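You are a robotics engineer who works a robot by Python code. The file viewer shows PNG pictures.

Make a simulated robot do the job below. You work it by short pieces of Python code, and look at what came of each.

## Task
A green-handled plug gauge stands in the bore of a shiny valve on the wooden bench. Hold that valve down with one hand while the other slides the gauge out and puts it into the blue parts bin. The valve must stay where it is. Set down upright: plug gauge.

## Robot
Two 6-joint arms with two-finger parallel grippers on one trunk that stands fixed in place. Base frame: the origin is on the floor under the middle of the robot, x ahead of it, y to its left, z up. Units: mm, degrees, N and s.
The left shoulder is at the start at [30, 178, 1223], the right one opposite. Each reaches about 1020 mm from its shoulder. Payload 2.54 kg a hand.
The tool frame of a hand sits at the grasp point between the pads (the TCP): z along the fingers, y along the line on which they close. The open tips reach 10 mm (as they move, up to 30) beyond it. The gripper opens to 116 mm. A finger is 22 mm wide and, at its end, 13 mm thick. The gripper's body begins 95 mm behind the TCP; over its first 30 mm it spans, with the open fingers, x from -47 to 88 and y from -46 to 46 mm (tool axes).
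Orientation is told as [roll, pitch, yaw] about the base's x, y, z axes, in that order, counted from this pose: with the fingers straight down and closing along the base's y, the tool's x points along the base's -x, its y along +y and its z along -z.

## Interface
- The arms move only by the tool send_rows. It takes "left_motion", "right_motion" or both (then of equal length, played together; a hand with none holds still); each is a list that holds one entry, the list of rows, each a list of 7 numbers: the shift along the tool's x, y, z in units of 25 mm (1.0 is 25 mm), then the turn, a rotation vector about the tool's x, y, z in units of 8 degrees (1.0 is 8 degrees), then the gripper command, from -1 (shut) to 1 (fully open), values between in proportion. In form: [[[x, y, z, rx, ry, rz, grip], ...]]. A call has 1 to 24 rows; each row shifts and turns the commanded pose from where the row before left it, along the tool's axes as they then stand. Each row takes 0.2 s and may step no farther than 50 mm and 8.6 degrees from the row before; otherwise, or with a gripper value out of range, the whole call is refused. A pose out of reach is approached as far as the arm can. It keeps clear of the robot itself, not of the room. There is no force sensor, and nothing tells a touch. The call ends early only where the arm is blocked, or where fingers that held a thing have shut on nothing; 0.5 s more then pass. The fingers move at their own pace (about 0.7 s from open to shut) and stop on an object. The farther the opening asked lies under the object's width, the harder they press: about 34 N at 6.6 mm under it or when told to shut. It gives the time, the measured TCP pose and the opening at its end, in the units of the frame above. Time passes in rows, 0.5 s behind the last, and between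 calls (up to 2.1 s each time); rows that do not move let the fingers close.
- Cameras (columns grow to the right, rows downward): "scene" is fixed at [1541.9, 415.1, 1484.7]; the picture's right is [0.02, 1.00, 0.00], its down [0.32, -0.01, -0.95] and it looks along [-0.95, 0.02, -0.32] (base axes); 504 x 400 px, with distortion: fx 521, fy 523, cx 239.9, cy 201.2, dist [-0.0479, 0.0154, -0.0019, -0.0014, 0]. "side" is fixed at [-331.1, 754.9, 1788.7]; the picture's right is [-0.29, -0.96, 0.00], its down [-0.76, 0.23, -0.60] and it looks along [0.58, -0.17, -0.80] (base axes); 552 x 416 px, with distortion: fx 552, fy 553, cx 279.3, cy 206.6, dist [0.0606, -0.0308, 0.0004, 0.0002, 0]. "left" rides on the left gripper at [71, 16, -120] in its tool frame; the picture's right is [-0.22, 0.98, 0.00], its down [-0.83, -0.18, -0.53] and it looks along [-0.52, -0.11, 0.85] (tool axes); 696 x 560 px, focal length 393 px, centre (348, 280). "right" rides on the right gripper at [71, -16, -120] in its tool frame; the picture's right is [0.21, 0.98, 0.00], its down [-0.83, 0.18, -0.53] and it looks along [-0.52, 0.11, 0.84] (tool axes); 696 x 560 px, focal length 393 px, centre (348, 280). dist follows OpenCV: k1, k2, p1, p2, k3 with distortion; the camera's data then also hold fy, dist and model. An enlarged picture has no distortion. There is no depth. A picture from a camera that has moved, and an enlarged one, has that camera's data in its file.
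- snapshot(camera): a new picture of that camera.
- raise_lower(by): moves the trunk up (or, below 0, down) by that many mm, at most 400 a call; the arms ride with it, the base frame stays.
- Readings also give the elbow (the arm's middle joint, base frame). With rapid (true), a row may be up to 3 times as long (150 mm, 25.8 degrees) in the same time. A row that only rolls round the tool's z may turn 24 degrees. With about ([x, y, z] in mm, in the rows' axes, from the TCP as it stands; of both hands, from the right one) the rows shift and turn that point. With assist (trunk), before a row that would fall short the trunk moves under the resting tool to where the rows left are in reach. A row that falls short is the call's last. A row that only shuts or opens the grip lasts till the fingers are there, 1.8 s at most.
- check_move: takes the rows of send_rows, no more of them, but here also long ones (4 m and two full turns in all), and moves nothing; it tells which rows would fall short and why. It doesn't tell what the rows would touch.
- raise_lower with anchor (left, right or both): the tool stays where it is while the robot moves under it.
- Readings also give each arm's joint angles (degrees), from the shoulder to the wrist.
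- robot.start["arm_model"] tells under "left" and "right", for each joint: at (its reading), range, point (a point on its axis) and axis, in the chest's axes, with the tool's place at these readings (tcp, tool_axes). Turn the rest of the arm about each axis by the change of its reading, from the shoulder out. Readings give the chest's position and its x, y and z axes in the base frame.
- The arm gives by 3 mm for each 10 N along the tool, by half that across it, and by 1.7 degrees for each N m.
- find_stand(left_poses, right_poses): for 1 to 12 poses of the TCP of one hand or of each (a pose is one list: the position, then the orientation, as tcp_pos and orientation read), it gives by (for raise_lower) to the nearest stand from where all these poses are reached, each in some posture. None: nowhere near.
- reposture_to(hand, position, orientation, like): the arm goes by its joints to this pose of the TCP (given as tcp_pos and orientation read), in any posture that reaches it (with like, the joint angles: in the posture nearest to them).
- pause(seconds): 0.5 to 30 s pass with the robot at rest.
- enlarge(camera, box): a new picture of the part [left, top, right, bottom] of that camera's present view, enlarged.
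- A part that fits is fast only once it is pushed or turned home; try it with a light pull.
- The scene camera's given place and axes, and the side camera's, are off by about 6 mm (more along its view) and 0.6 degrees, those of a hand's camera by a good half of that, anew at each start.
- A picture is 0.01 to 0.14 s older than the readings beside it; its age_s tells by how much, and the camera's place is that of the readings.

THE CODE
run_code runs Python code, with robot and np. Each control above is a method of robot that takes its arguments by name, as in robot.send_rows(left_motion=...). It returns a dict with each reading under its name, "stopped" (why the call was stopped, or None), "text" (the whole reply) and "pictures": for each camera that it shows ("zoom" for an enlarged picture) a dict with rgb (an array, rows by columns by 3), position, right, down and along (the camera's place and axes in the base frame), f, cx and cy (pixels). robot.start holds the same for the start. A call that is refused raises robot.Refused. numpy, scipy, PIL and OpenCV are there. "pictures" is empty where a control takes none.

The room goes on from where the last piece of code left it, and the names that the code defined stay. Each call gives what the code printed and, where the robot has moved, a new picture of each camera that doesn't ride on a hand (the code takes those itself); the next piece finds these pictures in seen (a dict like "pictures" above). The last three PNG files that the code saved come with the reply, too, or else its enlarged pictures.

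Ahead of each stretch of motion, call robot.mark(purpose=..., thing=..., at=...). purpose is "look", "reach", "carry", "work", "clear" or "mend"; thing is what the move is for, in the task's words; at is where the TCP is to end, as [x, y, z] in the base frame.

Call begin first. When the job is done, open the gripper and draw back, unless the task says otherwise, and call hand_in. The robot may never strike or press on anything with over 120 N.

Request:
begin()

```text
The code runs in /workdir/runs/start0.
time: 0.0
left_tcp_pos: [331.8, 455.8, 1129.8]
left_orientation: [0.0, 0.1, 0.0]
left_grip_width: 116.0
left_joint angles: [42.8, 7.3, 0.0, 126.7, 0.0, 89.9, -42.8]
left_elbow: [60.5, 205.3, 1572.7]
right_tcp_pos: [541.7, 51.1, 1131.8]
right_orientation: [-0.1, 0.1, 0.0]
right_grip_width: 116.0
right_joint angles: [-24.0, 28.8, 0.0, 118.0, 0.0, 89.9, 24.0]
right_elbow: [183.2, -108.1, 1533.7]
trunk travel left (down, up): [-271.0, 269.0]
chest position: [3.1, 0.4, 1221.6]
chest axes: [[1.0, -0.0004, -0.0024], [0.0004, 1.0, -0.0013], [0.0024, 0.0013, 1.0]]
at 0 s; pictures: scene, side
```

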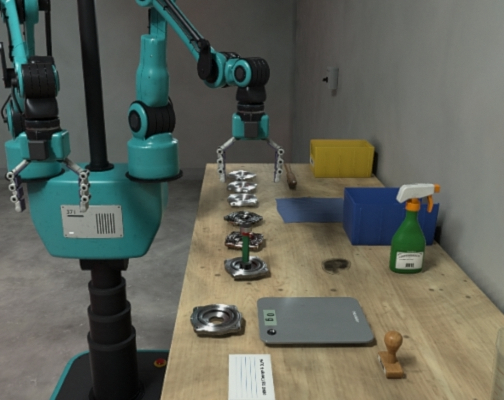

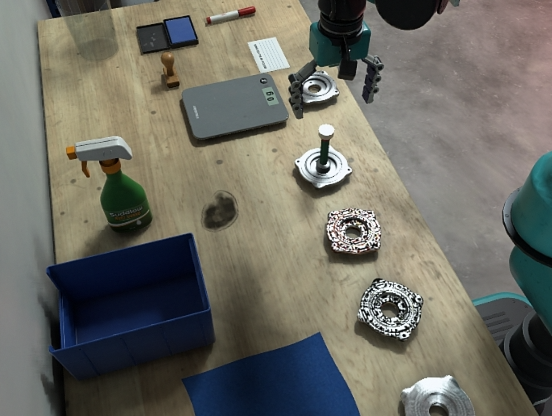

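```python
from PIL import Image
import json
print(robot.start.keys())
print(robot.start['arm_model'])
print({k:(v if k!='rgb' else v.shape) for k,v in robot.start['pictures']['scene'].items()})
def save(p,name): Image.fromarray(np.asarray(p['rgb']).astype(np.uint8)).save(name)
z1=robot.enlarge(camera='scene',box=[205,215,290,295])['pictures']['zoom']; save(z1,'z1.png')
z2=robot.enlarge(camera='side',box=[275,110,375,200])['pictures']['zoom']; save(z2,'z2.png')
l0=robot.snapshot(camera='left')['pictures']['left']; save(l0,'l0.png')
for z in (z1,z2,l0): print({k:(v if k!='rgb' else v.shape) for k,v in z.items()})
```

```text
dict_keys(['stopped', 'text', 'time', 'left_tcp_pos', 'left_orientation', 'left_grip_width', 'left_joint angles', 'left_elbow', 'right_tcp_pos', 'right_orientation', 'right_grip_width', 'right_joint angles', 'right_elbow', 'trunk travel left (down, up)', 'chest position', 'chest axes', 'pictures', 'arm_model'])
{'left': {'at': [42.76, 7.26, 0.0, 126.66, 0.03, 89.92, -42.78], 'range': [[-129.0, 129.0], [-52.0, 84.0], [0.0, 0.0], [28.0, 167.0], [-164.0, 164.0], [-115.0, 115.0], [-172.0, 172.0]], 'point': [[27.5, 176.7, -162.1], [27.1, 176.5, 1.6], [36.7, 185.4, 106.9], [59.1, 206.4, 352.5], [251.8, 384.4, 158.3], [325.2, 452.3, 158.6], [325.5, 452.4, 93.6]], 'axis': [[-0.0024, -0.0013, 1.0], [0.0, 0.0, 0.0], [0.0, 0.0, 0.0], [0.0, 0.0, 0.0], [-0.7343, -0.6789, -0.0026], [-0.6789, 0.7342, -0.0012], [-0.0037, -0.0018, 1.0]], 'slides': [False, False, False, False, False, False, False], 'tcp': [326.2, 452.7, -86.4], 'tool_axes': [[-1.0, 0.0004, -0.0037], [0.0004, 1.0, 0.0018], [0.0037, 0.0018, -1.0]]}, 'right': {'at': [-24.01, 28.78, 0.0, 117.95, -0.02, 89.92, 24.03], 'range': [[-129.0, 129.0], [-52.0, 84.0], [0.0, 0.0], [28.0, 167.0], [-164.0, 164.0], [-115.0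, 115.0], [-172.0, 172.0]], 'point': [[27.5, -179.6, -162.6], [27.1, -179.8, 1.1], [73.5, -159.1, 94.3], [181.9, -110.9, 311.5], [445.6, 6.6, 159.3], [537.0, 47.3, 159.6], [537.2, 47.4, 94.6]], 'axis': [[0.0024, 0.0013, -1.0], [0.0, 0.0, 0.0], [0.0, 0.0, 0.0], [0.0, 0.0, 0.0], [0.9135, 0.4069, 0.0027], [-0.4068, 0.9135, 0.0], [0.0038, 0.0017, -1.0]], 'slides': [False, False, False, False, False, False, False], 'tcp': [537.9, 47.7, -85.4], 'tool_axes': [[-1.0, 0.0004, -0.0038], [0.0004, 1.0, 0.0017], [0.0038, 0.0017, -1.0]]}}
{'position': array([1541.9,  415.1, 1484.7]), 'right': array([0.0191, 0.9998, 0.    ]), 'down': array([ 0.3172, -0.0061, -0.9483]), 'along': array([-0.9482,  0.0181, -0.3173]), 'f': 521.0, 'cx': 239.9, 'cy': 201.2, 'fy': 523.0, 'dist': array([-0.0479,  0.0154, -0.0019, -0.0014,  0.    ]), 'model': 'radial', 'age_s': 0.034, 'rgb': (400, 504, 3)}
{'position': array([1541.9,  415.1, 1484.7]), 'right': array([0.0191, 0.9998, 0.    ]), 'down': array([ 0.3172, -0.0061, -0.9483]), 'along': array([-0.9482,  0.0181, -0.3173]), 'f': 2576.4, 'cx': 214.0, 'cy': -68.3, 'age_s': 0.034, 'rgb': (396, 504, 3)}
{'position': array([-331.1,  754.9, 1788.7]), 'right': array([-0.2892, -0.9573,  0.    ]), 'down': array([-0.7642,  0.2308, -0.6023]), 'along': array([ 0.5765, -0.1742, -0.7983]), 'f': 2567.8, 'cx': 63.8, 'cy': 447.8, 'age_s': 0.05, 'rgb': (417, 552, 3)}
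{'position': array([ 260.1,  472.3, 1252.7]), 'right': array([ 0.2147,  0.9766, -0.0013]), 'down': array([ 0.8255, -0.1807,  0.5345]), 'along': array([ 0.5219, -0.1158, -0.8452]), 'f': 392.8, 'cx': 348.0, 'cy': 280.0, 'age_s': 0.038, 'rgb': (560, 696, 3)}
at 0 s; pictures: z1.png, z2.png, l0.png
```

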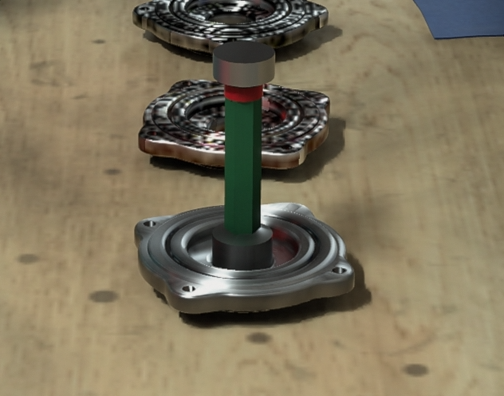

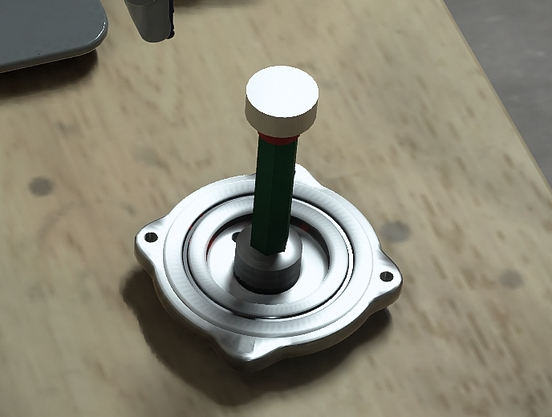

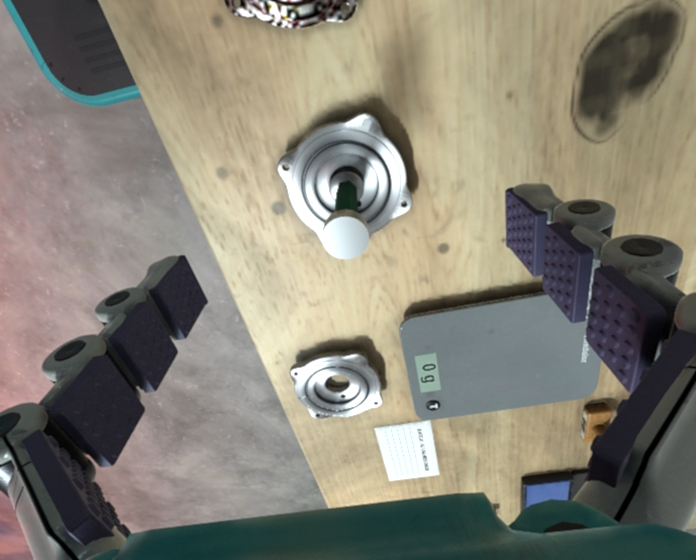

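```python
import cv2
def ray(p,u,v):
    if 'dist' in p and p.get('dist') is not None:
        K=np.array([[p['f'],0,p['cx']],[0,p.get('fy',p['f']),p['cy']],[0,0,1.]])
        x,y=cv2.undistortPoints(np.array([[[u,v]]],float),K,np.array(p['dist'],float))[0,0]
    else:
        x,y=(u-p['cx'])/p['f'],(v-p['cy'])/p['f']
    d=np.array(p['right'])*x+np.array(p['down'])*y+np.array(p['along'])
    return np.array(p['position'],float),d/np.linalg.norm(d)
def tri(*obs):
    A=np.zeros((3,3));b=np.zeros(3);rs=[ray(*o) for o in obs]
    for o,d in rs:
        M=np.eye(3)-np.outer(d,d);A+=M;b+=M@o
    X=np.linalg.solve(A,b)
    return X.round(1),[round(float(np.linalg.norm(np.cross(X-o,d))),1) for o,d in rs]
def onz(p,u,v,z):
    o,d=ray(p,u,v);return (o+d*(z-o[2])/d[2]).round(1)
def proj(p,X):
    r=np.array(X,float)-p['position'];c=np.array([r@p['right'],r@p['down'],r@p['along']])
    if p.get('dist') is not None:
        K=np.array([[p['f'],0,p['cx']],[0,p.get('fy',p['f']),p['cy']],[0,0,1.]])
        return cv2.projectPoints(c.reshape(1,1,3),np.zeros(3),np.zeros(3),K,np.array(p['dist'],float))[0].ravel()
    return np.array([p['cx']+p['f']*c[0]/c[2],p['cy']+p['f']*c[1]/c[2]])
z3=robot.enlarge(camera='left',box=[255,105,455,266])['pictures']['zoom']; save(z3,'z3.png')
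z4=robot.enlarge(camera='side',box=[30,220,245,390])['pictures']['zoom']; save(z4,'z4.png')
z5=robot.enlarge(camera='scene',box=[330,170,460,280])['pictures']['zoom']; save(z5,'z5.png')
print(tri((z1,243,51),(z2,282,91),(l0,345,238)))
for z in (z3,z4,z5): print({k:(v if k!='rgb' else v.shape) for k,v in z.items()})
```

```text
(array([ 367. ,  449.4, 1030.3]), [2.4, 0.5, 2.7])
{'position': array([ 260.1,  472.3, 1252.7]), 'right': array([ 0.2147,  0.9766, -0.0013]), 'down': array([ 0.8255, -0.1807,  0.5345]), 'along': array([ 0.5219, -0.1158, -0.8452]), 'f': 1366.2, 'cx': 323.7, 'cy': 608.7, 'age_s': 0.038, 'rgb': (560, 696, 3)}
{'position': array([-331.1,  754.9, 1788.7]), 'right': array([-0.2892, -0.9573,  0.    ]), 'down': array([-0.7642,  0.2308, -0.6023]), 'along': array([ 0.5765, -0.1742, -0.7983]), 'f': 1365.2, 'cx': 623.1, 'cy': -32.7, 'age_s': 0.05, 'rgb': (417, 552, 3)}
{'position': array([1541.9,  415.1, 1484.7]), 'right': array([0.0191, 0.9998, 0.    ]), 'down': array([ 0.3172, -0.0061, -0.9483]), 'along': array([-0.9482,  0.0181, -0.3173]), 'f': 1861.1, 'cx': -307.1, 'cy': 111.2, 'age_s': 0.034, 'rgb': (396, 504, 3)}
at 0 s; pictures: z3.png, z4.png, z5.png
```

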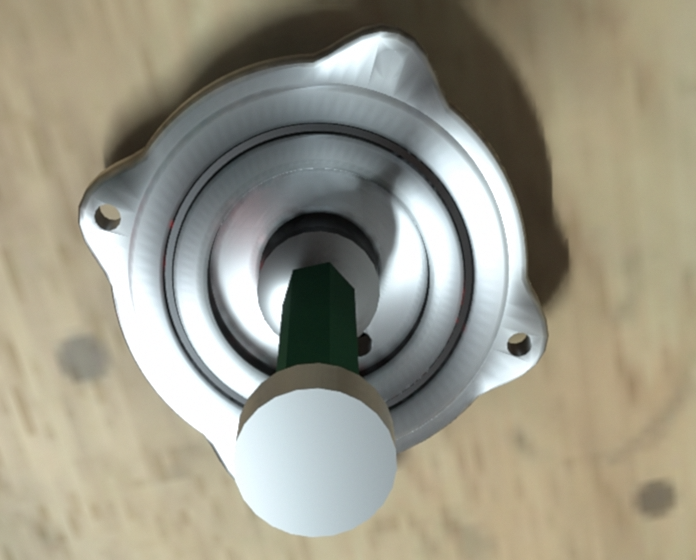

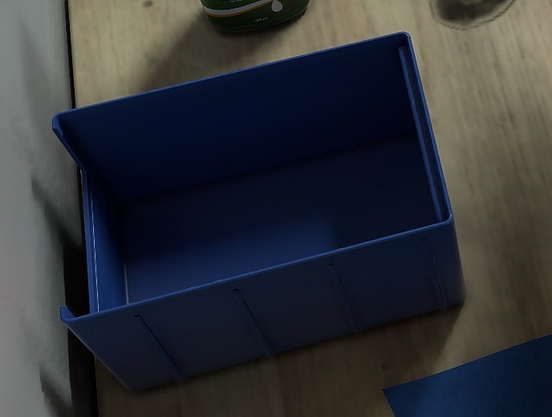

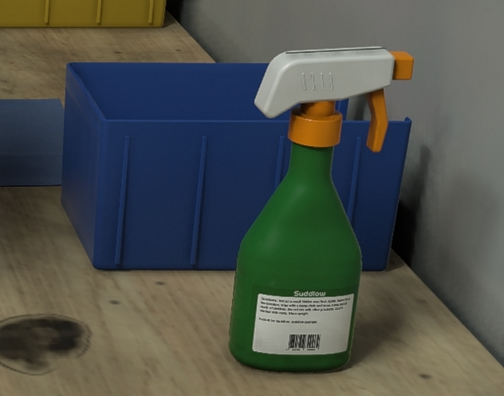

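```python
print('top',tri((z1,243.5,50),(z2,282,91),(z3,317,463)))
print('hole -y',tri((z1,150,223),(z2,387,275),(z3,107,215)))
print('hole +y',tri((z1,340,270),(z2,151,237),(z3,519,345)))
print('hole +x',onz(z1,188,288,925))
print('spot a',tri((z1,103,296),(z2,394,232),(z3,82,358)))
print('spot b',tri((z1,415,370),(z2,41,186),(z3,657,497)))
print('bin top near -y +x',tri((z4,409,33),(z5,106,121)))
print('bin top -y -x',tri((z4,453,222),(z5,67,63)))
print('bin top +y +x',tri((z4,54,118),(z5,410,119)))
print('bin bottom -y -x',tri((z4,464,303),(z5,62,200)))
print('nozzle',tri((robot.start['pictures']['side'],69,151),(z5,412,62)))
```

```text
top (array([ 366.8,  449.7, 1030.7]), [2.2, 0.2, 2.4])
hole -y (array([341.5, 402.9, 927.1]), [2.5, 0.7, 1.8])
hole +y (array([395.4, 495.4, 925.2]), [3.5, 1.0, 2.8])
hole +x [413. 424. 925.]
spot a (array([382. , 380.4, 905.9]), [1.5, 0.6, 2.0])
spot b (array([458.7, 528.1, 903.6]), [2.4, 0.7, 1.9])
bin top near -y +x (array([ 208.4,  748.7, 1028.3]), [5.9, 5.9])
bin top -y -x (array([  61.9,  750.2, 1029.7]), [5.4, 5.4])
bin top +y +x (array([ 211.1,  980.9, 1027.7]), [5.7, 5.7])
bin bottom -y -x (array([ 63.1, 754.1, 907.7]), [4.8, 4.8])
nozzle (array([ 364.2,  910.5, 1119.7]), [6.8, 6.8])
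at 0 s; pictures: none, as the robot has not moved
```

```python
z6=robot.enlarge(camera='scene',box=[170,50,330,195])['pictures']['zoom']; save(z6,'z6.png')
z7=robot.enlarge(camera='scene',box=[205,120,295,192])['pictures']['zoom']; save(z7,'z7.png')
z8=robot.enlarge(camera='side',box=[260,0,420,130])['pictures']['zoom']; save(z8,'z8.png')
for z in range(900,1040,10): print(z,proj(z1,[367,449.7,z]).round(0),proj(z2,[367,449.7,z]).round(0),proj(z3,[367,449.7,z]).round(0))
```

```text
900 [238. 292.] [263. 296.] [329. 240.]
910 [238. 274.] [264. 282.] [329. 252.]
920 [238. 256.] [266. 267.] [329. 265.]
930 [238. 237.] [267. 253.] [329. 278.]
940 [238. 219.] [268. 238.] [329. 292.]
950 [238. 201.] [270. 222.] [329. 307.]
960 [238. 182.] [271. 207.] [329. 322.]
970 [238. 164.] [273. 191.] [329. 339.]
980 [239. 145.] [274. 175.] [330. 356.]
990 [239. 127.] [276. 159.] [330. 374.]
1000 [239. 108.] [277. 143.] [330. 394.]
1010 [239.  89.] [279. 126.] [330. 415.]
1020 [239.  70.] [281. 109.] [330. 437.]
1030 [239.  51.] [282.  92.] [330. 461.]
at 0 s; pictures: z6.png, z7.png, z8.png
```

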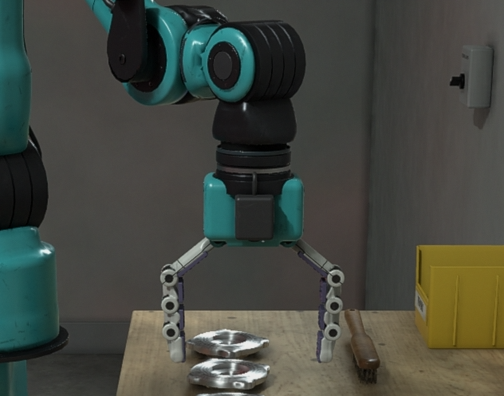

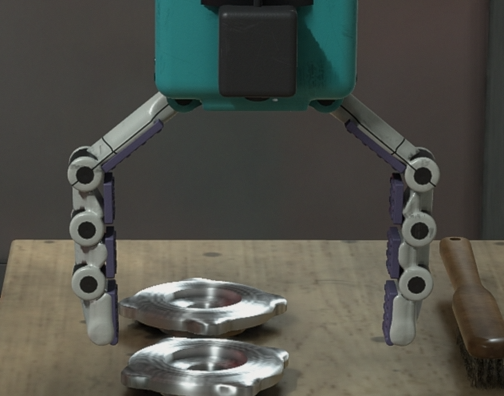

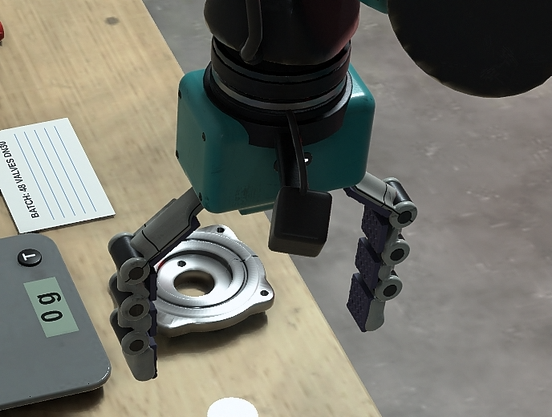

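```python
z9=robot.enlarge(camera='scene',box=[0,50,200,220])['pictures']['zoom']; 
z10=robot.enlarge(camera='scene',box=[215,240,280,292])['pictures']['zoom']; 
r0=robot.snapshot(camera='right')['pictures']['right']; save(r0,'r0.png')
from scipy.spatial.transform import Rotation as Rot
R0=np.diag([-1.,1,-1])
def Rof(o): return Rot.from_euler('xyz',o,degrees=True).as_matrix()@R0
def oof(R): return Rot.from_matrix(R@R0.T).as_euler('xyz',degrees=True)
def draw(p,polys,name,s=2):
    im=cv2.resize(np.ascontiguousarray(p['rgb']).astype(np.uint8),None,fx=s,fy=s,interpolation=cv2.INTER_CUBIC)
    for pts,col in polys:
        q=np.array([(proj(p,X)+0.5)*s-0.5 for X in pts])
        if len(q)==1: cv2.circle(im,tuple(int(round(a)) for a in q[0]),3,col,-1)
        else: cv2.polylines(im,[np.round(q*16).astype(np.int32)],False,col,1,cv2.LINE_AA,4)
    Image.fromarray(im).save(name)
P=np.array(robot.start['right_tcp_pos']);R=Rof(robot.start['right_orientation'])
def rect(x0,x1,y0,y1,z): return [P+R@np.array(a) for a in [(x0,y0,z),(x1,y0,z),(x1,y1,z),(x0,y1,z),(x0,y0,z)]]
draw(z9,[(rect(-47,88,-46,46,-95),(255,0,0)),(rect(-47,88,-46,46,-125),(255,255,0)),(rect(-11,11,-58,58,10),(0,255,0))],'z9.png')
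draw(z10,[],'z10.png')
```

```text
at 0 s; pictures: r0.png, z9.png, z10.png
```

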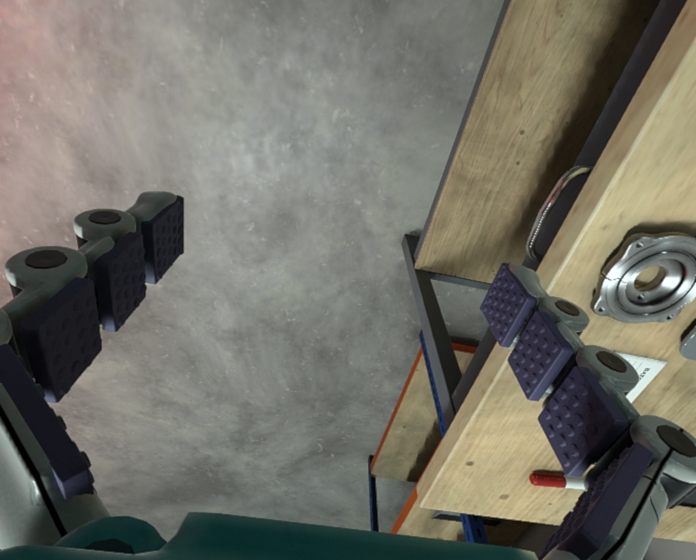

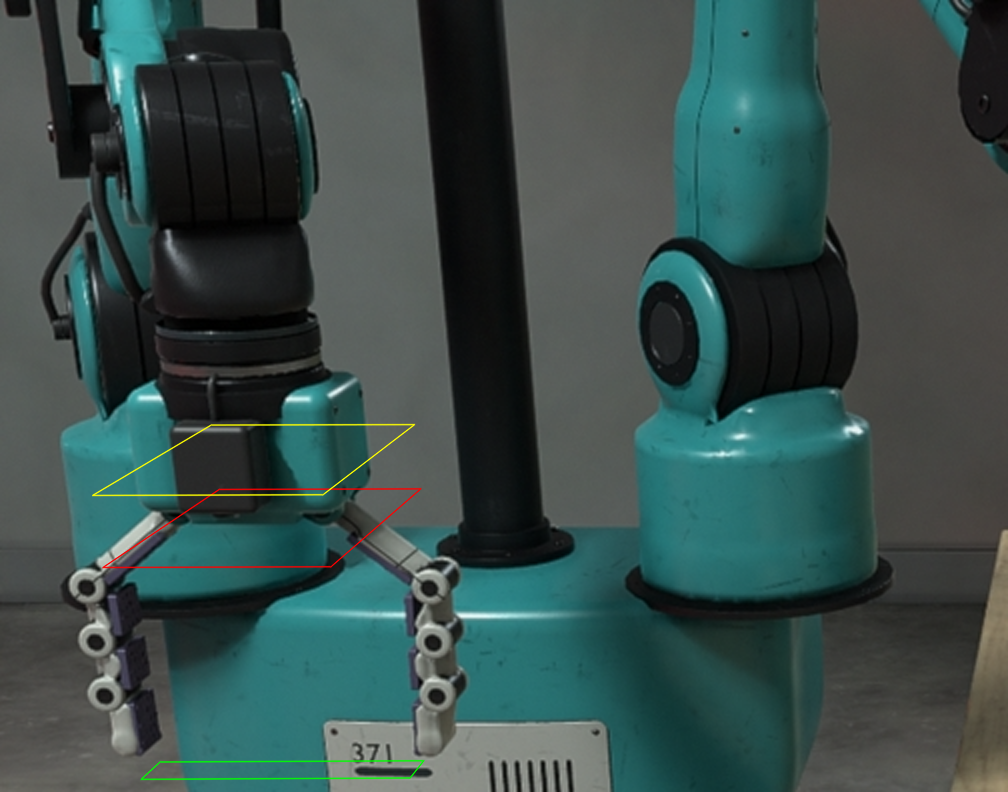

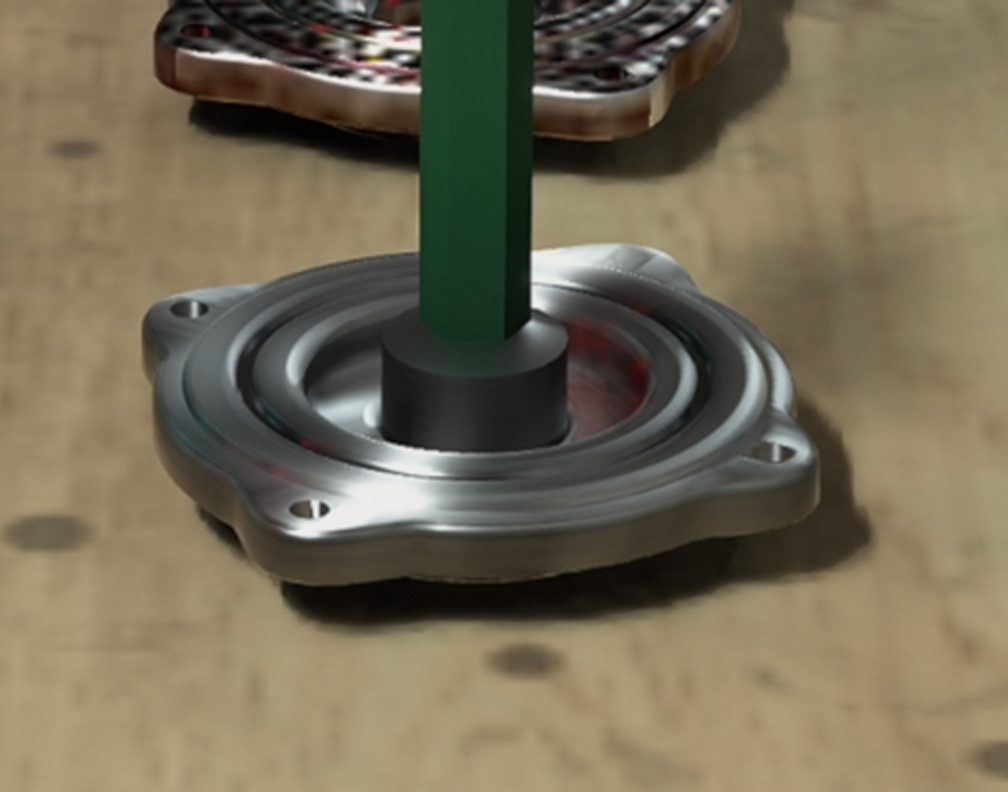

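```python
from scipy.optimize import least_squares
PL=np.array(robot.start['left_tcp_pos']);RL=Rof(robot.start['left_orientation'])
PR=np.array(robot.start['right_tcp_pos']);RR=Rof(robot.start['right_orientation'])
# joint caps: (picture, cam, handpose, sx, sy, index(0 distal), u, v)
caps=[]
for sy,L in ((-1,[(87,285),(86,230),(85,175)]),(1,[(416,285),(418,230),(421,176)])):
    for i,(u,v) in enumerate(L): caps.append((z7,'scene',(PL,RL),-1,sy,i,u,v))
for sy,L in ((1,[(137,345),(135,310),(135,273)]),(-1,[(392,288),(398,251),(404,213)])):
    for i,(u,v) in enumerate(L): caps.append((z8,'side',(PL,RL),1,sy,i,u,v))
for sy,L in ((-1,[(120,299),(70,350)]),(1,[(583,207),(641,246)])):
    for i,(u,v) in enumerate(L): caps.append((l0,'left',(PL,RL),1,sy,i,u,v))
for sy,L in ((-1,[(104,217),(47,259)]),(1,[(565,307),(611,360),(678,440)])):
    for i,(u,v) in enumerate(L): caps.append((r0,'right',(PR,RR),1,sy,i,u,v))
for sy,L in ((-1,[(104,694),(95,641),(85,586)]),(1,[(436,694),(434,641),(432,586)])):
    for i,(u,v) in enumerate(L): caps.append((z9,'scene',(PR,RR),-1,sy,i,u/2,v/2))
feats={
'top':[(z1,'scene',243.5,50),(z2,'side',282,91),(z3,'left',317,463)],
'h1':[(z10,'scene',189/2,309/2),(z2,'side',387,275),(z3,'left',107,216)],
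'h2':[(z10,'scene',773/2,452/2),(z2,'side',151,237),(z3,'left',519,345)],
'sa':[(z10,'scene',47/2,533/2),(z2,'side',394,232),(z3,'left',82,358)],
'sb':[(z1,'scene',415,370),(z2,'side',41,186),(z3,'left',657,497)],
'b1':[(z4,'side',409,33),(z5,'scene',106,121)],
'b2':[(z4,'side',453,222),(z5,'scene',67,63)],
'b3':[(z4,'side',54,118),(z5,'scene',410,119)],
'b4':[(z4,'side',464,303),(z5,'scene',62,200)],
}
cams=['scene','side','left','right']
def adj(p,c6):
    B=np.array([p['right'],p['down'],p['along']]).T
    B2=B@Rot.from_rotvec(np.radians(c6[3:])).as_matrix()
    q=dict(p);q['position']=p['position']+B@c6[:3];q['right'],q['down'],q['along']=B2.T
    return q
def bundle():
    names=list(feats)
    x0=np.concatenate([np.zeros(24),[12,70,-15,-40,-64]]+[tri(*[(p,u,v) for p,c,u,v in feats[n]])[0] for n in names])
    def res(x):
        C={c:x[6*i:6*i+6] for i,c in enumerate(cams)};b,cy=x[24:26];zs=x[26:29];r=[]
        for c in cams:
            s=np.array([3.5,3.5,6,.35,.35,.35])*(1 if c in('scene','side') else .55); r+=list(C[c]/s)
        r+=[(b-12)/2,(cy-70)/2,(zs[0]+15)/3]
        def e(p,c,X,u,v,s):
            q=adj(p,C[c]);d=(X-q['position'])@q['along'];return list((proj(q,X)-[u,v])*d/q['f']/s)
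        for p,c,(P,R),sx,sy,i,u,v in caps: r+=e(p,c,P+R@np.array([sx*b,sy*cy,zs[i]]),u,v,.6)
        for k,n in enumerate(names):
            for p,c,u,v in feats[n]: r+=e(p,c,x[29+3*k:32+3*k],u,v,1.5 if n[0]=='b' else .5)
        return np.array(r)
    s=least_squares(res,x0);x=s.x;sd=np.sqrt(np.diag(np.linalg.inv(s.jac.T@s.jac)))
    print('rms',np.sqrt(np.mean(s.fun**2)),'max',np.abs(s.fun).max());print(x[:24].reshape(4,6).round(2),x[24:29].round(1))
    for k,n in enumerate(names): print(n,x[29+3*k:32+3*k].round(1),sd[29+3*k:32+3*k].round(1))
    return {c:x[6*i:6*i+6] for i,c in enumerate(cams)},{n:x[29+3*k:32+3*k] for k,n in enumerate(names)}
C,F=bundle()
```

```text
rms 0.7627332644355264 max 2.5816298691173465
[[-0.89  1.63  7.82 -0.3  -0.22 -0.35]
 [ 1.49  3.75  5.51  0.25 -0.11  0.78]
 [ 0.51  3.05  3.24  0.31 -0.01  0.16]
 [ 1.31 -1.   -0.32  0.06  0.06 -0.1 ]] [ 13.5  71.2 -18.9 -43.2 -67.4]
top [ 371.8  446.6 1024.1] [0.9 0.4 1.7]
h1 [345.9 400.1 919.7] [1.  0.5 1.8]
h2 [399.8 492.9 919.9] [1.  0.5 1.8]
sa [386.2 377.9 898.9] [1.  0.5 1.8]
sb [462.9 525.7 899.6] [1.  0.5 1.8]
b1 [ 213.9  744.  1023.1] [2.1 1.2 2.1]
b2 [  67.1  746.  1023.2] [2.1 1.3 2.3]
b3 [ 216.2  974.9 1025.5] [2.2 1.5 2.1]
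b4 [ 68.7 750.6 901.9] [2.1 1.3 2.4]
at 0 s; pictures: none, as the robot has not moved
```

```python
G=np.array([372.3,446.6])
def circ(r,z,c=None):
    c=G if c is None else c
    return [np.array([c[0]+r*np.cos(a),c[1]+r*np.sin(a),z]) for a in np.linspace(0,2*np.pi,73)]
polys=[(circ(14.2,1024),(255,0,0)),(circ(14.2,1011),(255,0,0)),(circ(14.2,924),(255,255,0)),(circ(27,921),(0,255,0)),(circ(37,921),(0,255,255)),(circ(46,921),(255,0,255))]
draw(adj(z1,C['scene']),polys,'a.png');draw(adj(z2,C['side']),polys,'b.png');draw(adj(z3,C['left']),polys,'c.png')
```

```text
at 0 s; pictures: a.png, b.png, c.png
```

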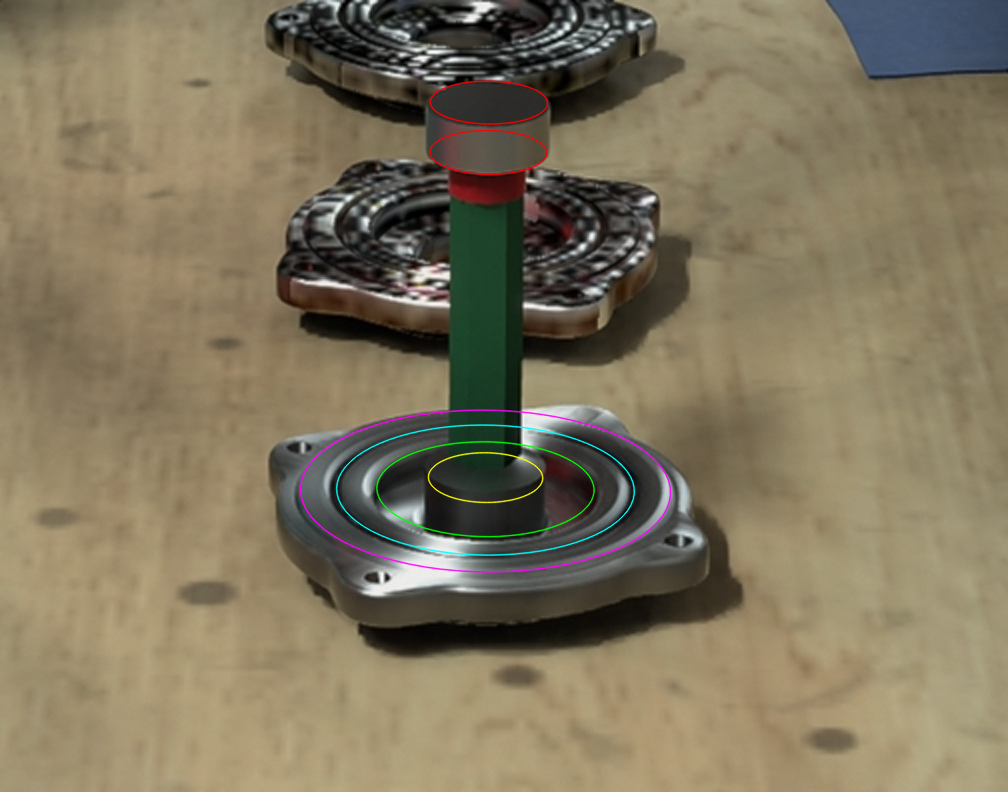

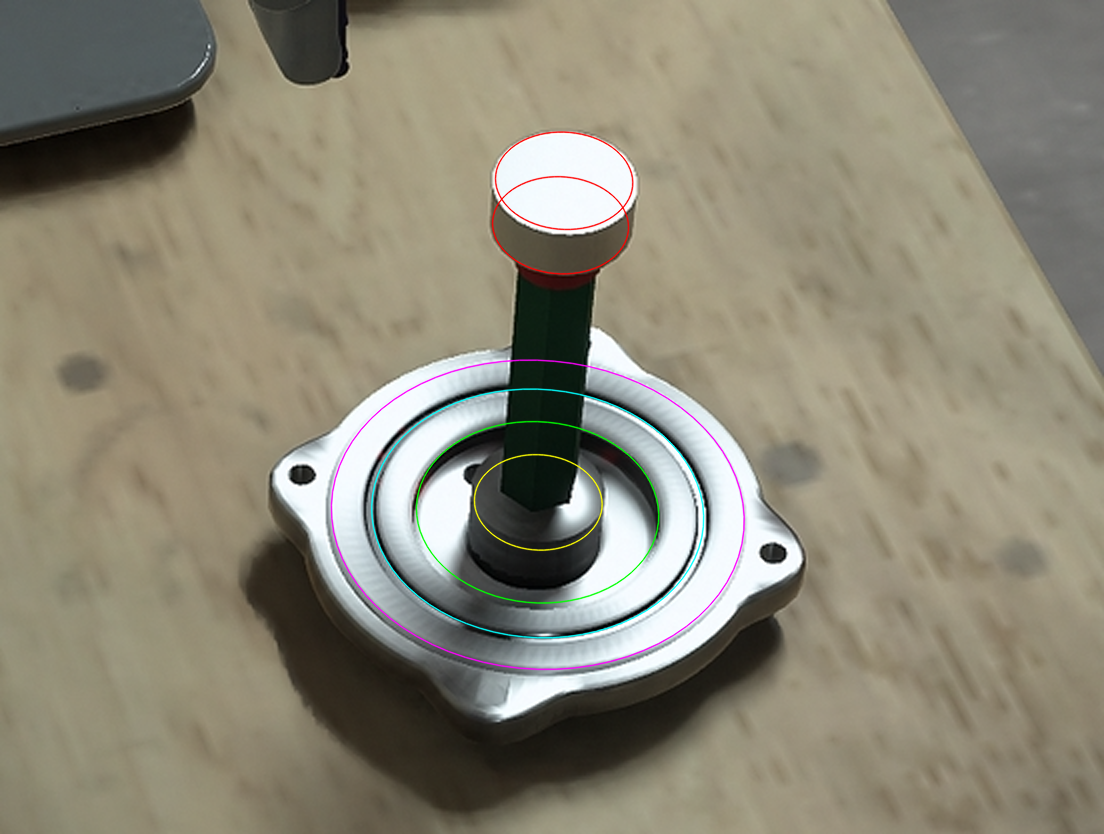

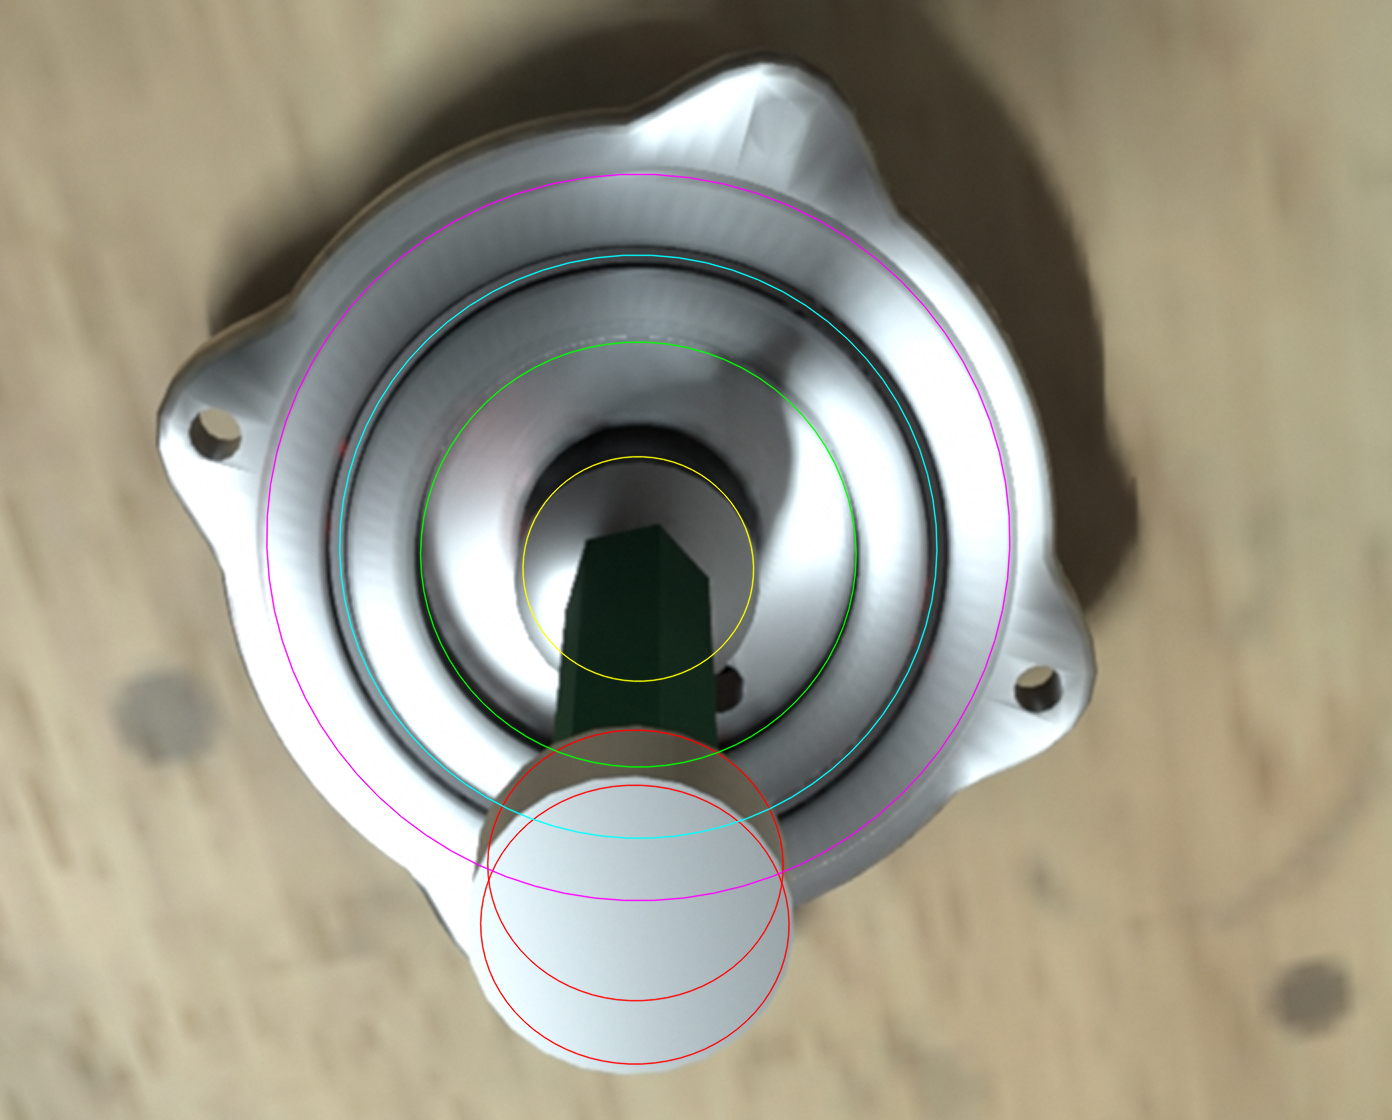

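```python
cmd={'left':(PL.copy(),RL.copy()),'right':(PR.copy(),RR.copy())}
def g_of(w): return float(np.clip(w/58-1,-1,1))
def rows_of(start,poses):
    P,R=start;out=[]
    for P2,R2,w in poses:
        d=R.T@(np.array(P2)-P)/25;r=Rot.from_matrix(R.T@R2).as_rotvec(degrees=True)/8
        out.append([float(a) for a in d]+[float(a) for a in r]+[g_of(w)]);P,R=np.array(P2),R2
    return out
def ss(t): t=np.clip(t,0,1);return t*t*(3-2*t)
def bez(pts,s):
    pts=[np.array(p,float) for p in pts]
    while len(pts)>1: pts=[a+(b-a)*s for a,b in zip(pts,pts[1:])]
    return pts[0]
def go(left=None,right=None,check=False):
    kw={}
    if left: kw['left_motion']=[rows_of(cmd['left'],left)]
    if right: kw['right_motion']=[rows_of(cmd['right'],right)]
    for k,v in kw.items():
        a=np.array(v[0]);print(k,len(a),'max step',(np.linalg.norm(a[:,:3],axis=1).max()*25).round(1),(np.linalg.norm(a[:,3:6],axis=1).max()*8).round(1))
    if check:
        r=robot.check_move(**kw);print(r['text']);return r
    r=robot.send_rows(**kw)
    if left: cmd['left']=(np.array(left[-1][0],float),left[-1][1])
    if right: cmd['right']=(np.array(right[-1][0],float),right[-1][1])
    print(r['text']);return r
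oR=np.array([0,-60,90.]);RH=Rof(oR)
hold=np.array([G[0],G[1],921.])-RH@np.array([9,0,26.5]);print(hold)
preR=hold+np.array([0,-25,28]);preL=np.array([372,446.6,1085])
N=20
pr=[(bez([PR,[470,190,1100],preR+[0,-85,65],preR],ss(i/N)),Rof(oR*ss(i/N)),116-50*ss((i-2)/12)) for i in range(1,N+1)]
pl=[(bez([PL,[372,446.6,1120],preL],ss((i-10)/10)),Rof([0,0,0]),116-64*ss((i-10)/9)) for i in range(1,N+1)]
go(pl,pr,check=True)
go([pl[-1],(preL,R0,52),([372,446.6,1036],R0,52)],[pr[-1],(hold,RH,66),(hold,RH,66)],check=True)
S=adj(robot.start['pictures']['side'],C['side'])
print('edge',onz(S,390,163,900),onz(S,500,357,900),'other valves',onz(S,318,88,920),onz(S,353,231,915))
```

```text
[372.3        428.1503268  942.04422863]
left_motion 20 max step 9.3 0.1
right_motion 20 max step 34.0 8.1
every row is in reach
left_motion 3 max step 60.9 0.1
right_motion 3 max step 422.8 104.6
every row is in reach
edge [351.2 302.6 900. ] [-93.7 308.9 900. ] other valves [601.6 375.8 920. ] [202.7 448.2 915. ]
at 0 s; pictures: scene, side
```

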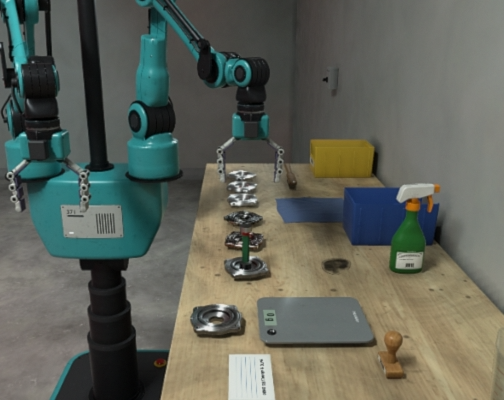

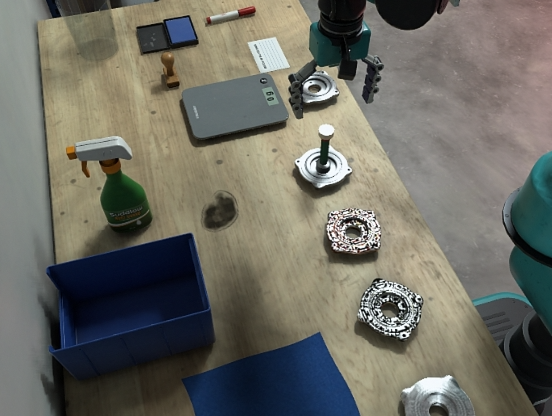

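```python
robot.mark(purpose='reach',thing='shiny valve',at=[float(a) for a in hold])
r=go(pl,pr)
r1=robot.snapshot(camera='right')['pictures']['right'];l1=robot.snapshot(camera='left')['pictures']['left']
polys=[(circ(15,1024),(255,0,0)),(circ(15,1012),(255,0,0)),(circ(15,925),(255,255,0)),(circ(27,921),(0,255,0)),(circ(37,921),(0,255,255)),(circ(46,921),(255,0,255))]
s1=robot.enlarge(camera='scene',box=[130,140,310,290])['pictures']['zoom']
P1=np.array(r['right_tcp_pos']);R1=Rof(r['right_orientation']);P1l=np.array(r['left_tcp_pos']);R1l=Rof(r['left_orientation'])
def fing(P,R,w,zt): return [([P+R@np.array(a) for a in [(-11,s*w/2,zt-27),(-11,s*w/2,zt),(11,s*w/2,zt),(11,s*w/2,zt-27)]],(0,255,0)) for s in(-1,1)]
fp=fing(P1,R1,r['right_grip_width'],26.5)+fing(P1l,R1l,r['left_grip_width'],29)
draw(adj(r1,C['right']),polys+fp,'a.png');draw(adj(l1,C['left']),polys+fp,'b.png');draw(adj(s1,C['scene']),polys+fp,'c.png')
```

```text
left_motion 20 max step 9.3 0.1
right_motion 20 max step 34.0 8.1
time: 5.8
left_tcp_pos: [370.2, 446.1, 1088.6]
left_orientation: [-0.2, -0.4, 0.0]
left_grip_width: 50.8
left_joint angles: [38.3, 15.5, 0.0, 134.2, 0.3, 89.7, -38.3]
left_elbow: [105.1, 238.5, 1563.3]
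right_tcp_pos: [374.7, 401.3, 972.3]
right_orientation: [-0.2, -59.8, 90.1]
right_grip_width: 67.2
right_joint angles: [-47.1, 58.4, 0.0, 162.4, 49.5, 50.5, -61.8]
right_elbow: [238.1, 41.5, 1409.0]
left joints allow a turn about the tool's z of: [130.0, -210.0]
right joints allow a turn about the tool's z of: [230.0, -110.0]
trunk travel left (down, up): [-271.0, 269.0]
chest position: [2.3, 2.5, 1221.6]
chest axes: [[1.0, 0.0, -0.0022], [0.0, 1.0, -0.002], [0.0022, 0.002, 1.0]]
at 6 s; pictures: scene, side, a.png, b.png, c.png
```

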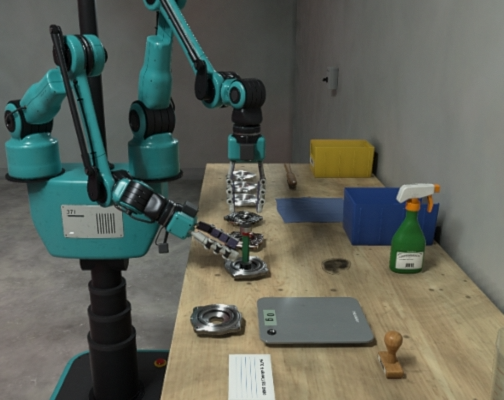

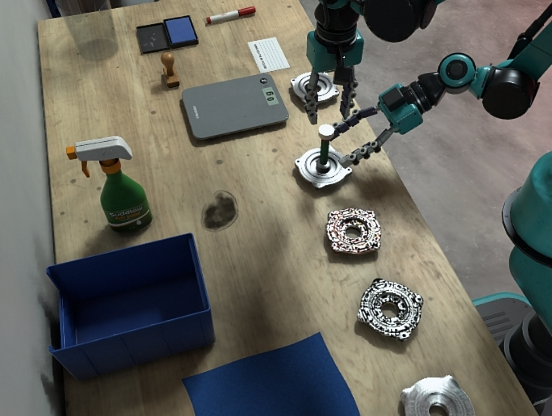

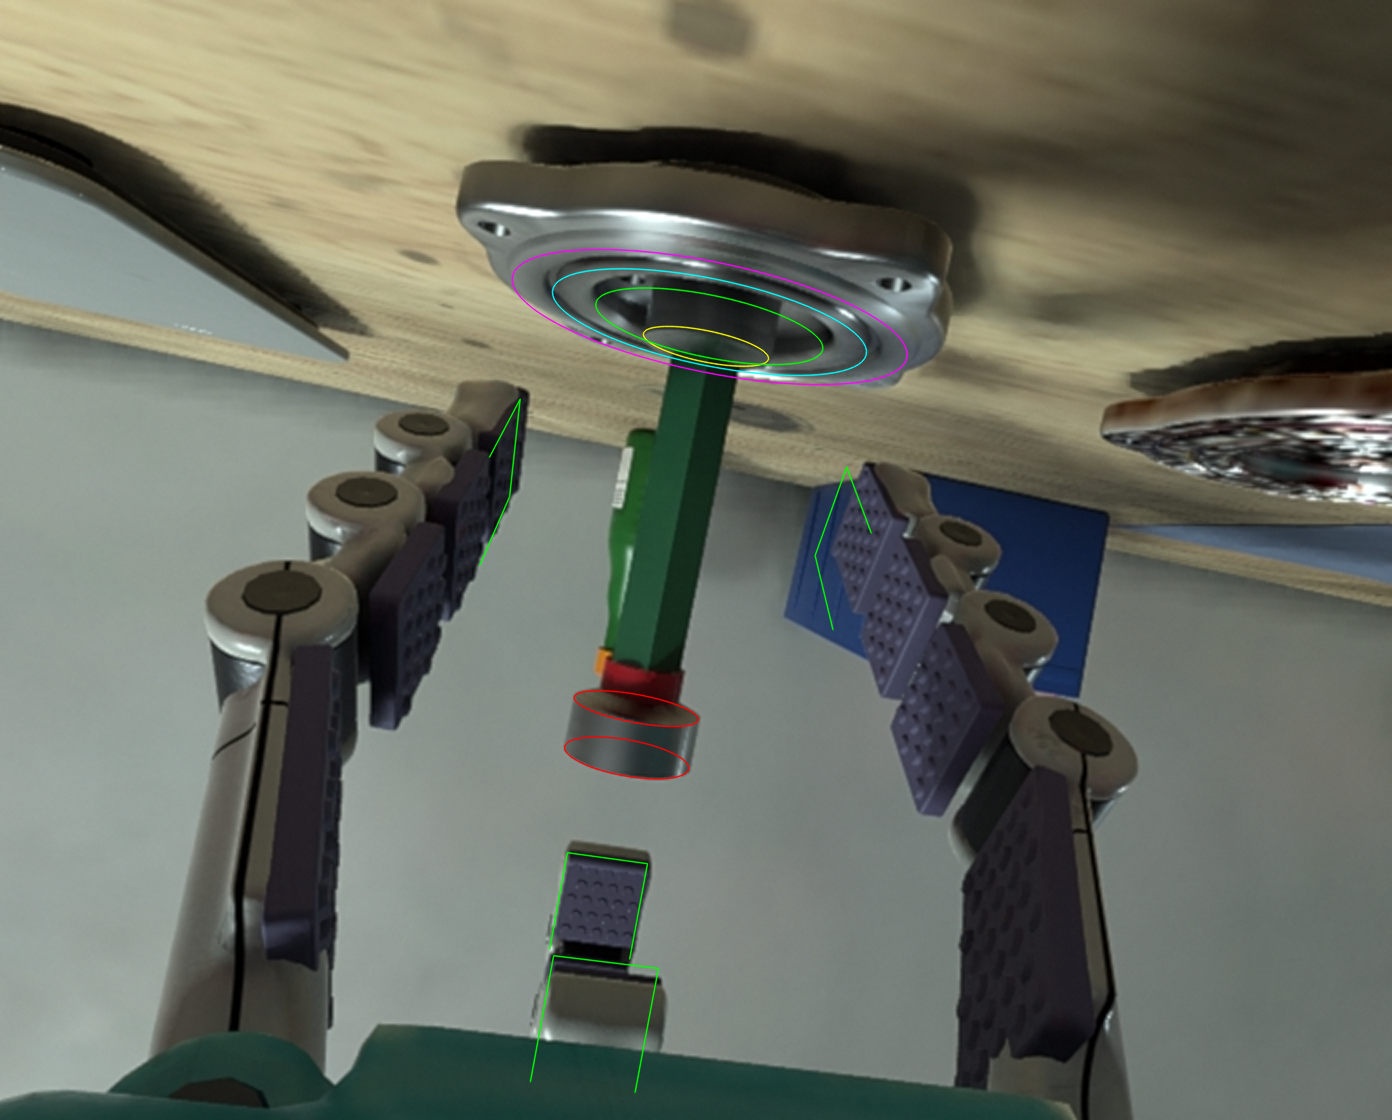

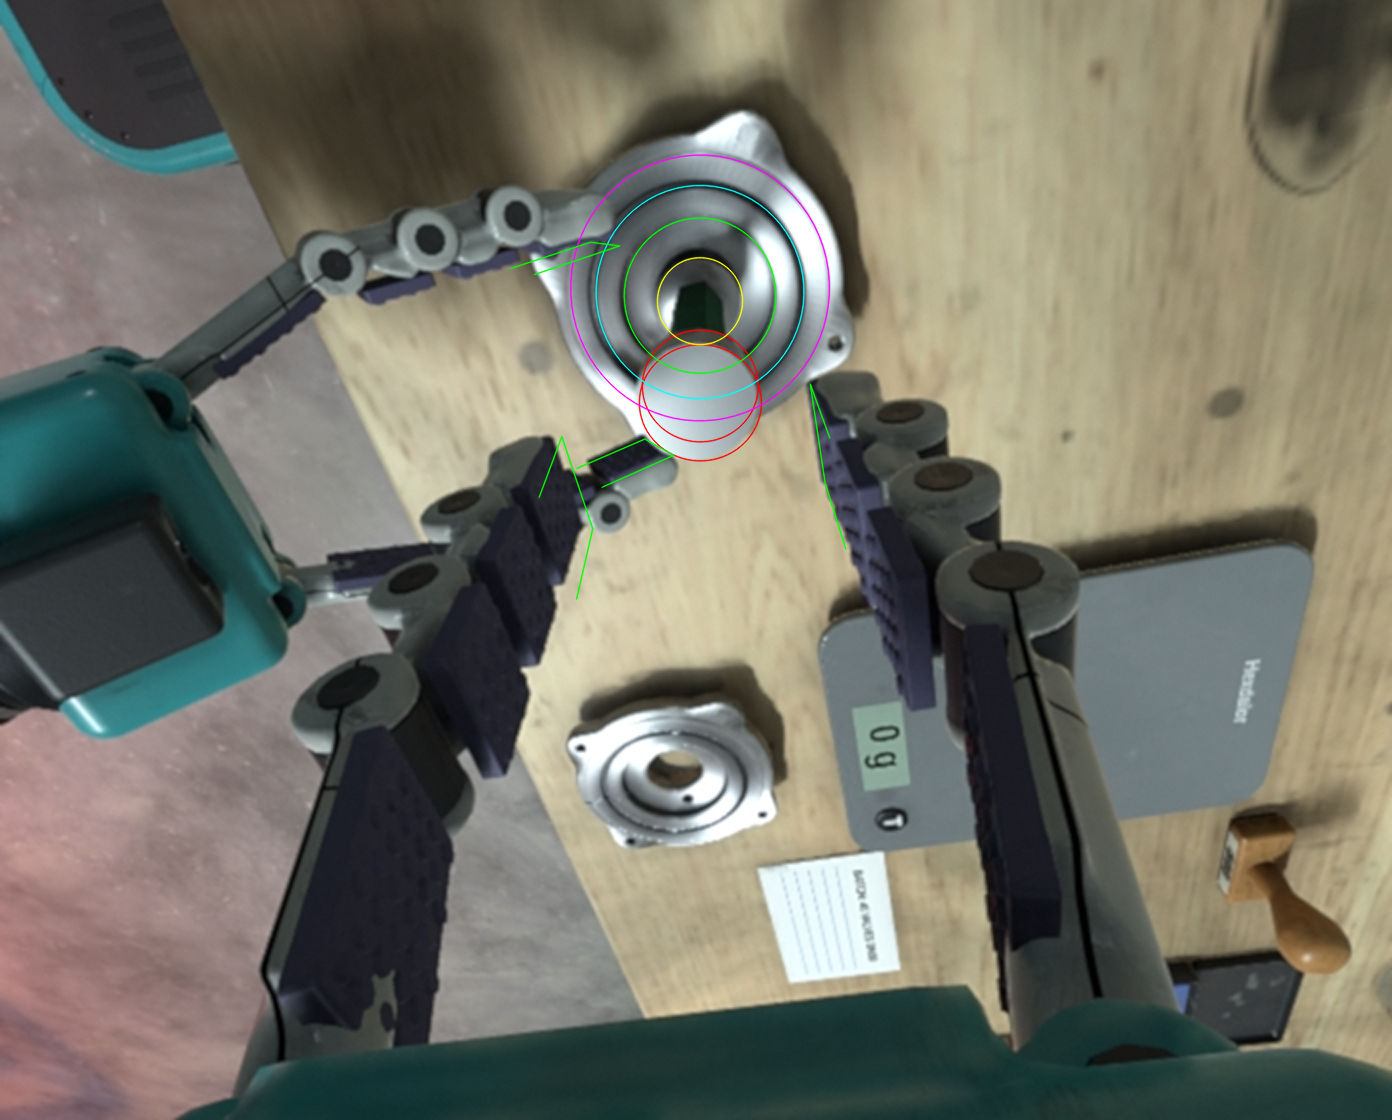

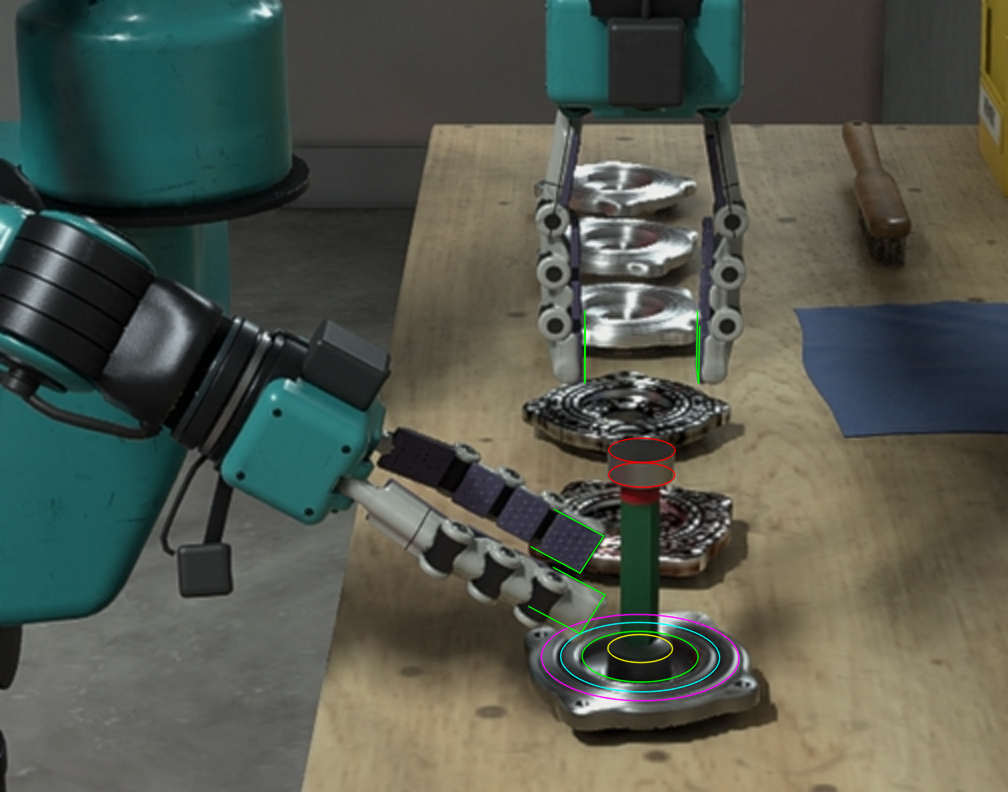

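```python
a=robot.enlarge(camera='right',box=[215,60,490,210]);print(a['text'],list(a.keys()))
z11=a['pictures']['zoom'];save(z11,'a.png')
b=robot.enlarge(camera='right',box=[250,320,390,450]);z12=b['pictures']['zoom'];save(z12,'b.png')
def tcp_from_cam(p,hand):
    p0,P0,Rr=(l0,PL,RL) if hand=='left' else (r0,PR,RR)
    B0=np.array([p0['right'],p0['down'],p0['along']]).T;B=np.array([p['right'],p['down'],p['along']]).T
    D=Rot.from_matrix(B@B0.T).as_matrix()
    return p['position']+D@(P0-p0['position']),D@Rr
l2=robot.snapshot(camera='left')['pictures']['left']
for p,h in((r1,'right'),(z11,'right'),(l1,'left'),(l2,'left')):
    P,R=tcp_from_cam(p,h);print(h,P.round(1),oof(R).round(2))
```

```text
2.53 times; it has an f, cx and cy of its own ['stopped', 'text', '2.53 times; it has an f, cx and cy of its own', 'pictures']
right [372.4 400.6 970.7] [ -0.46 -59.81  90.34]
right [372.4 400.6 970.7] [ -0.46 -59.81  90.34]
left [ 371.   445.1 1086.4] [-0.18 -0.1   0.  ]
left [ 371.   445.1 1086.4] [-0.18 -0.1   0.  ]
at 6 s; pictures: a.png, b.png
```

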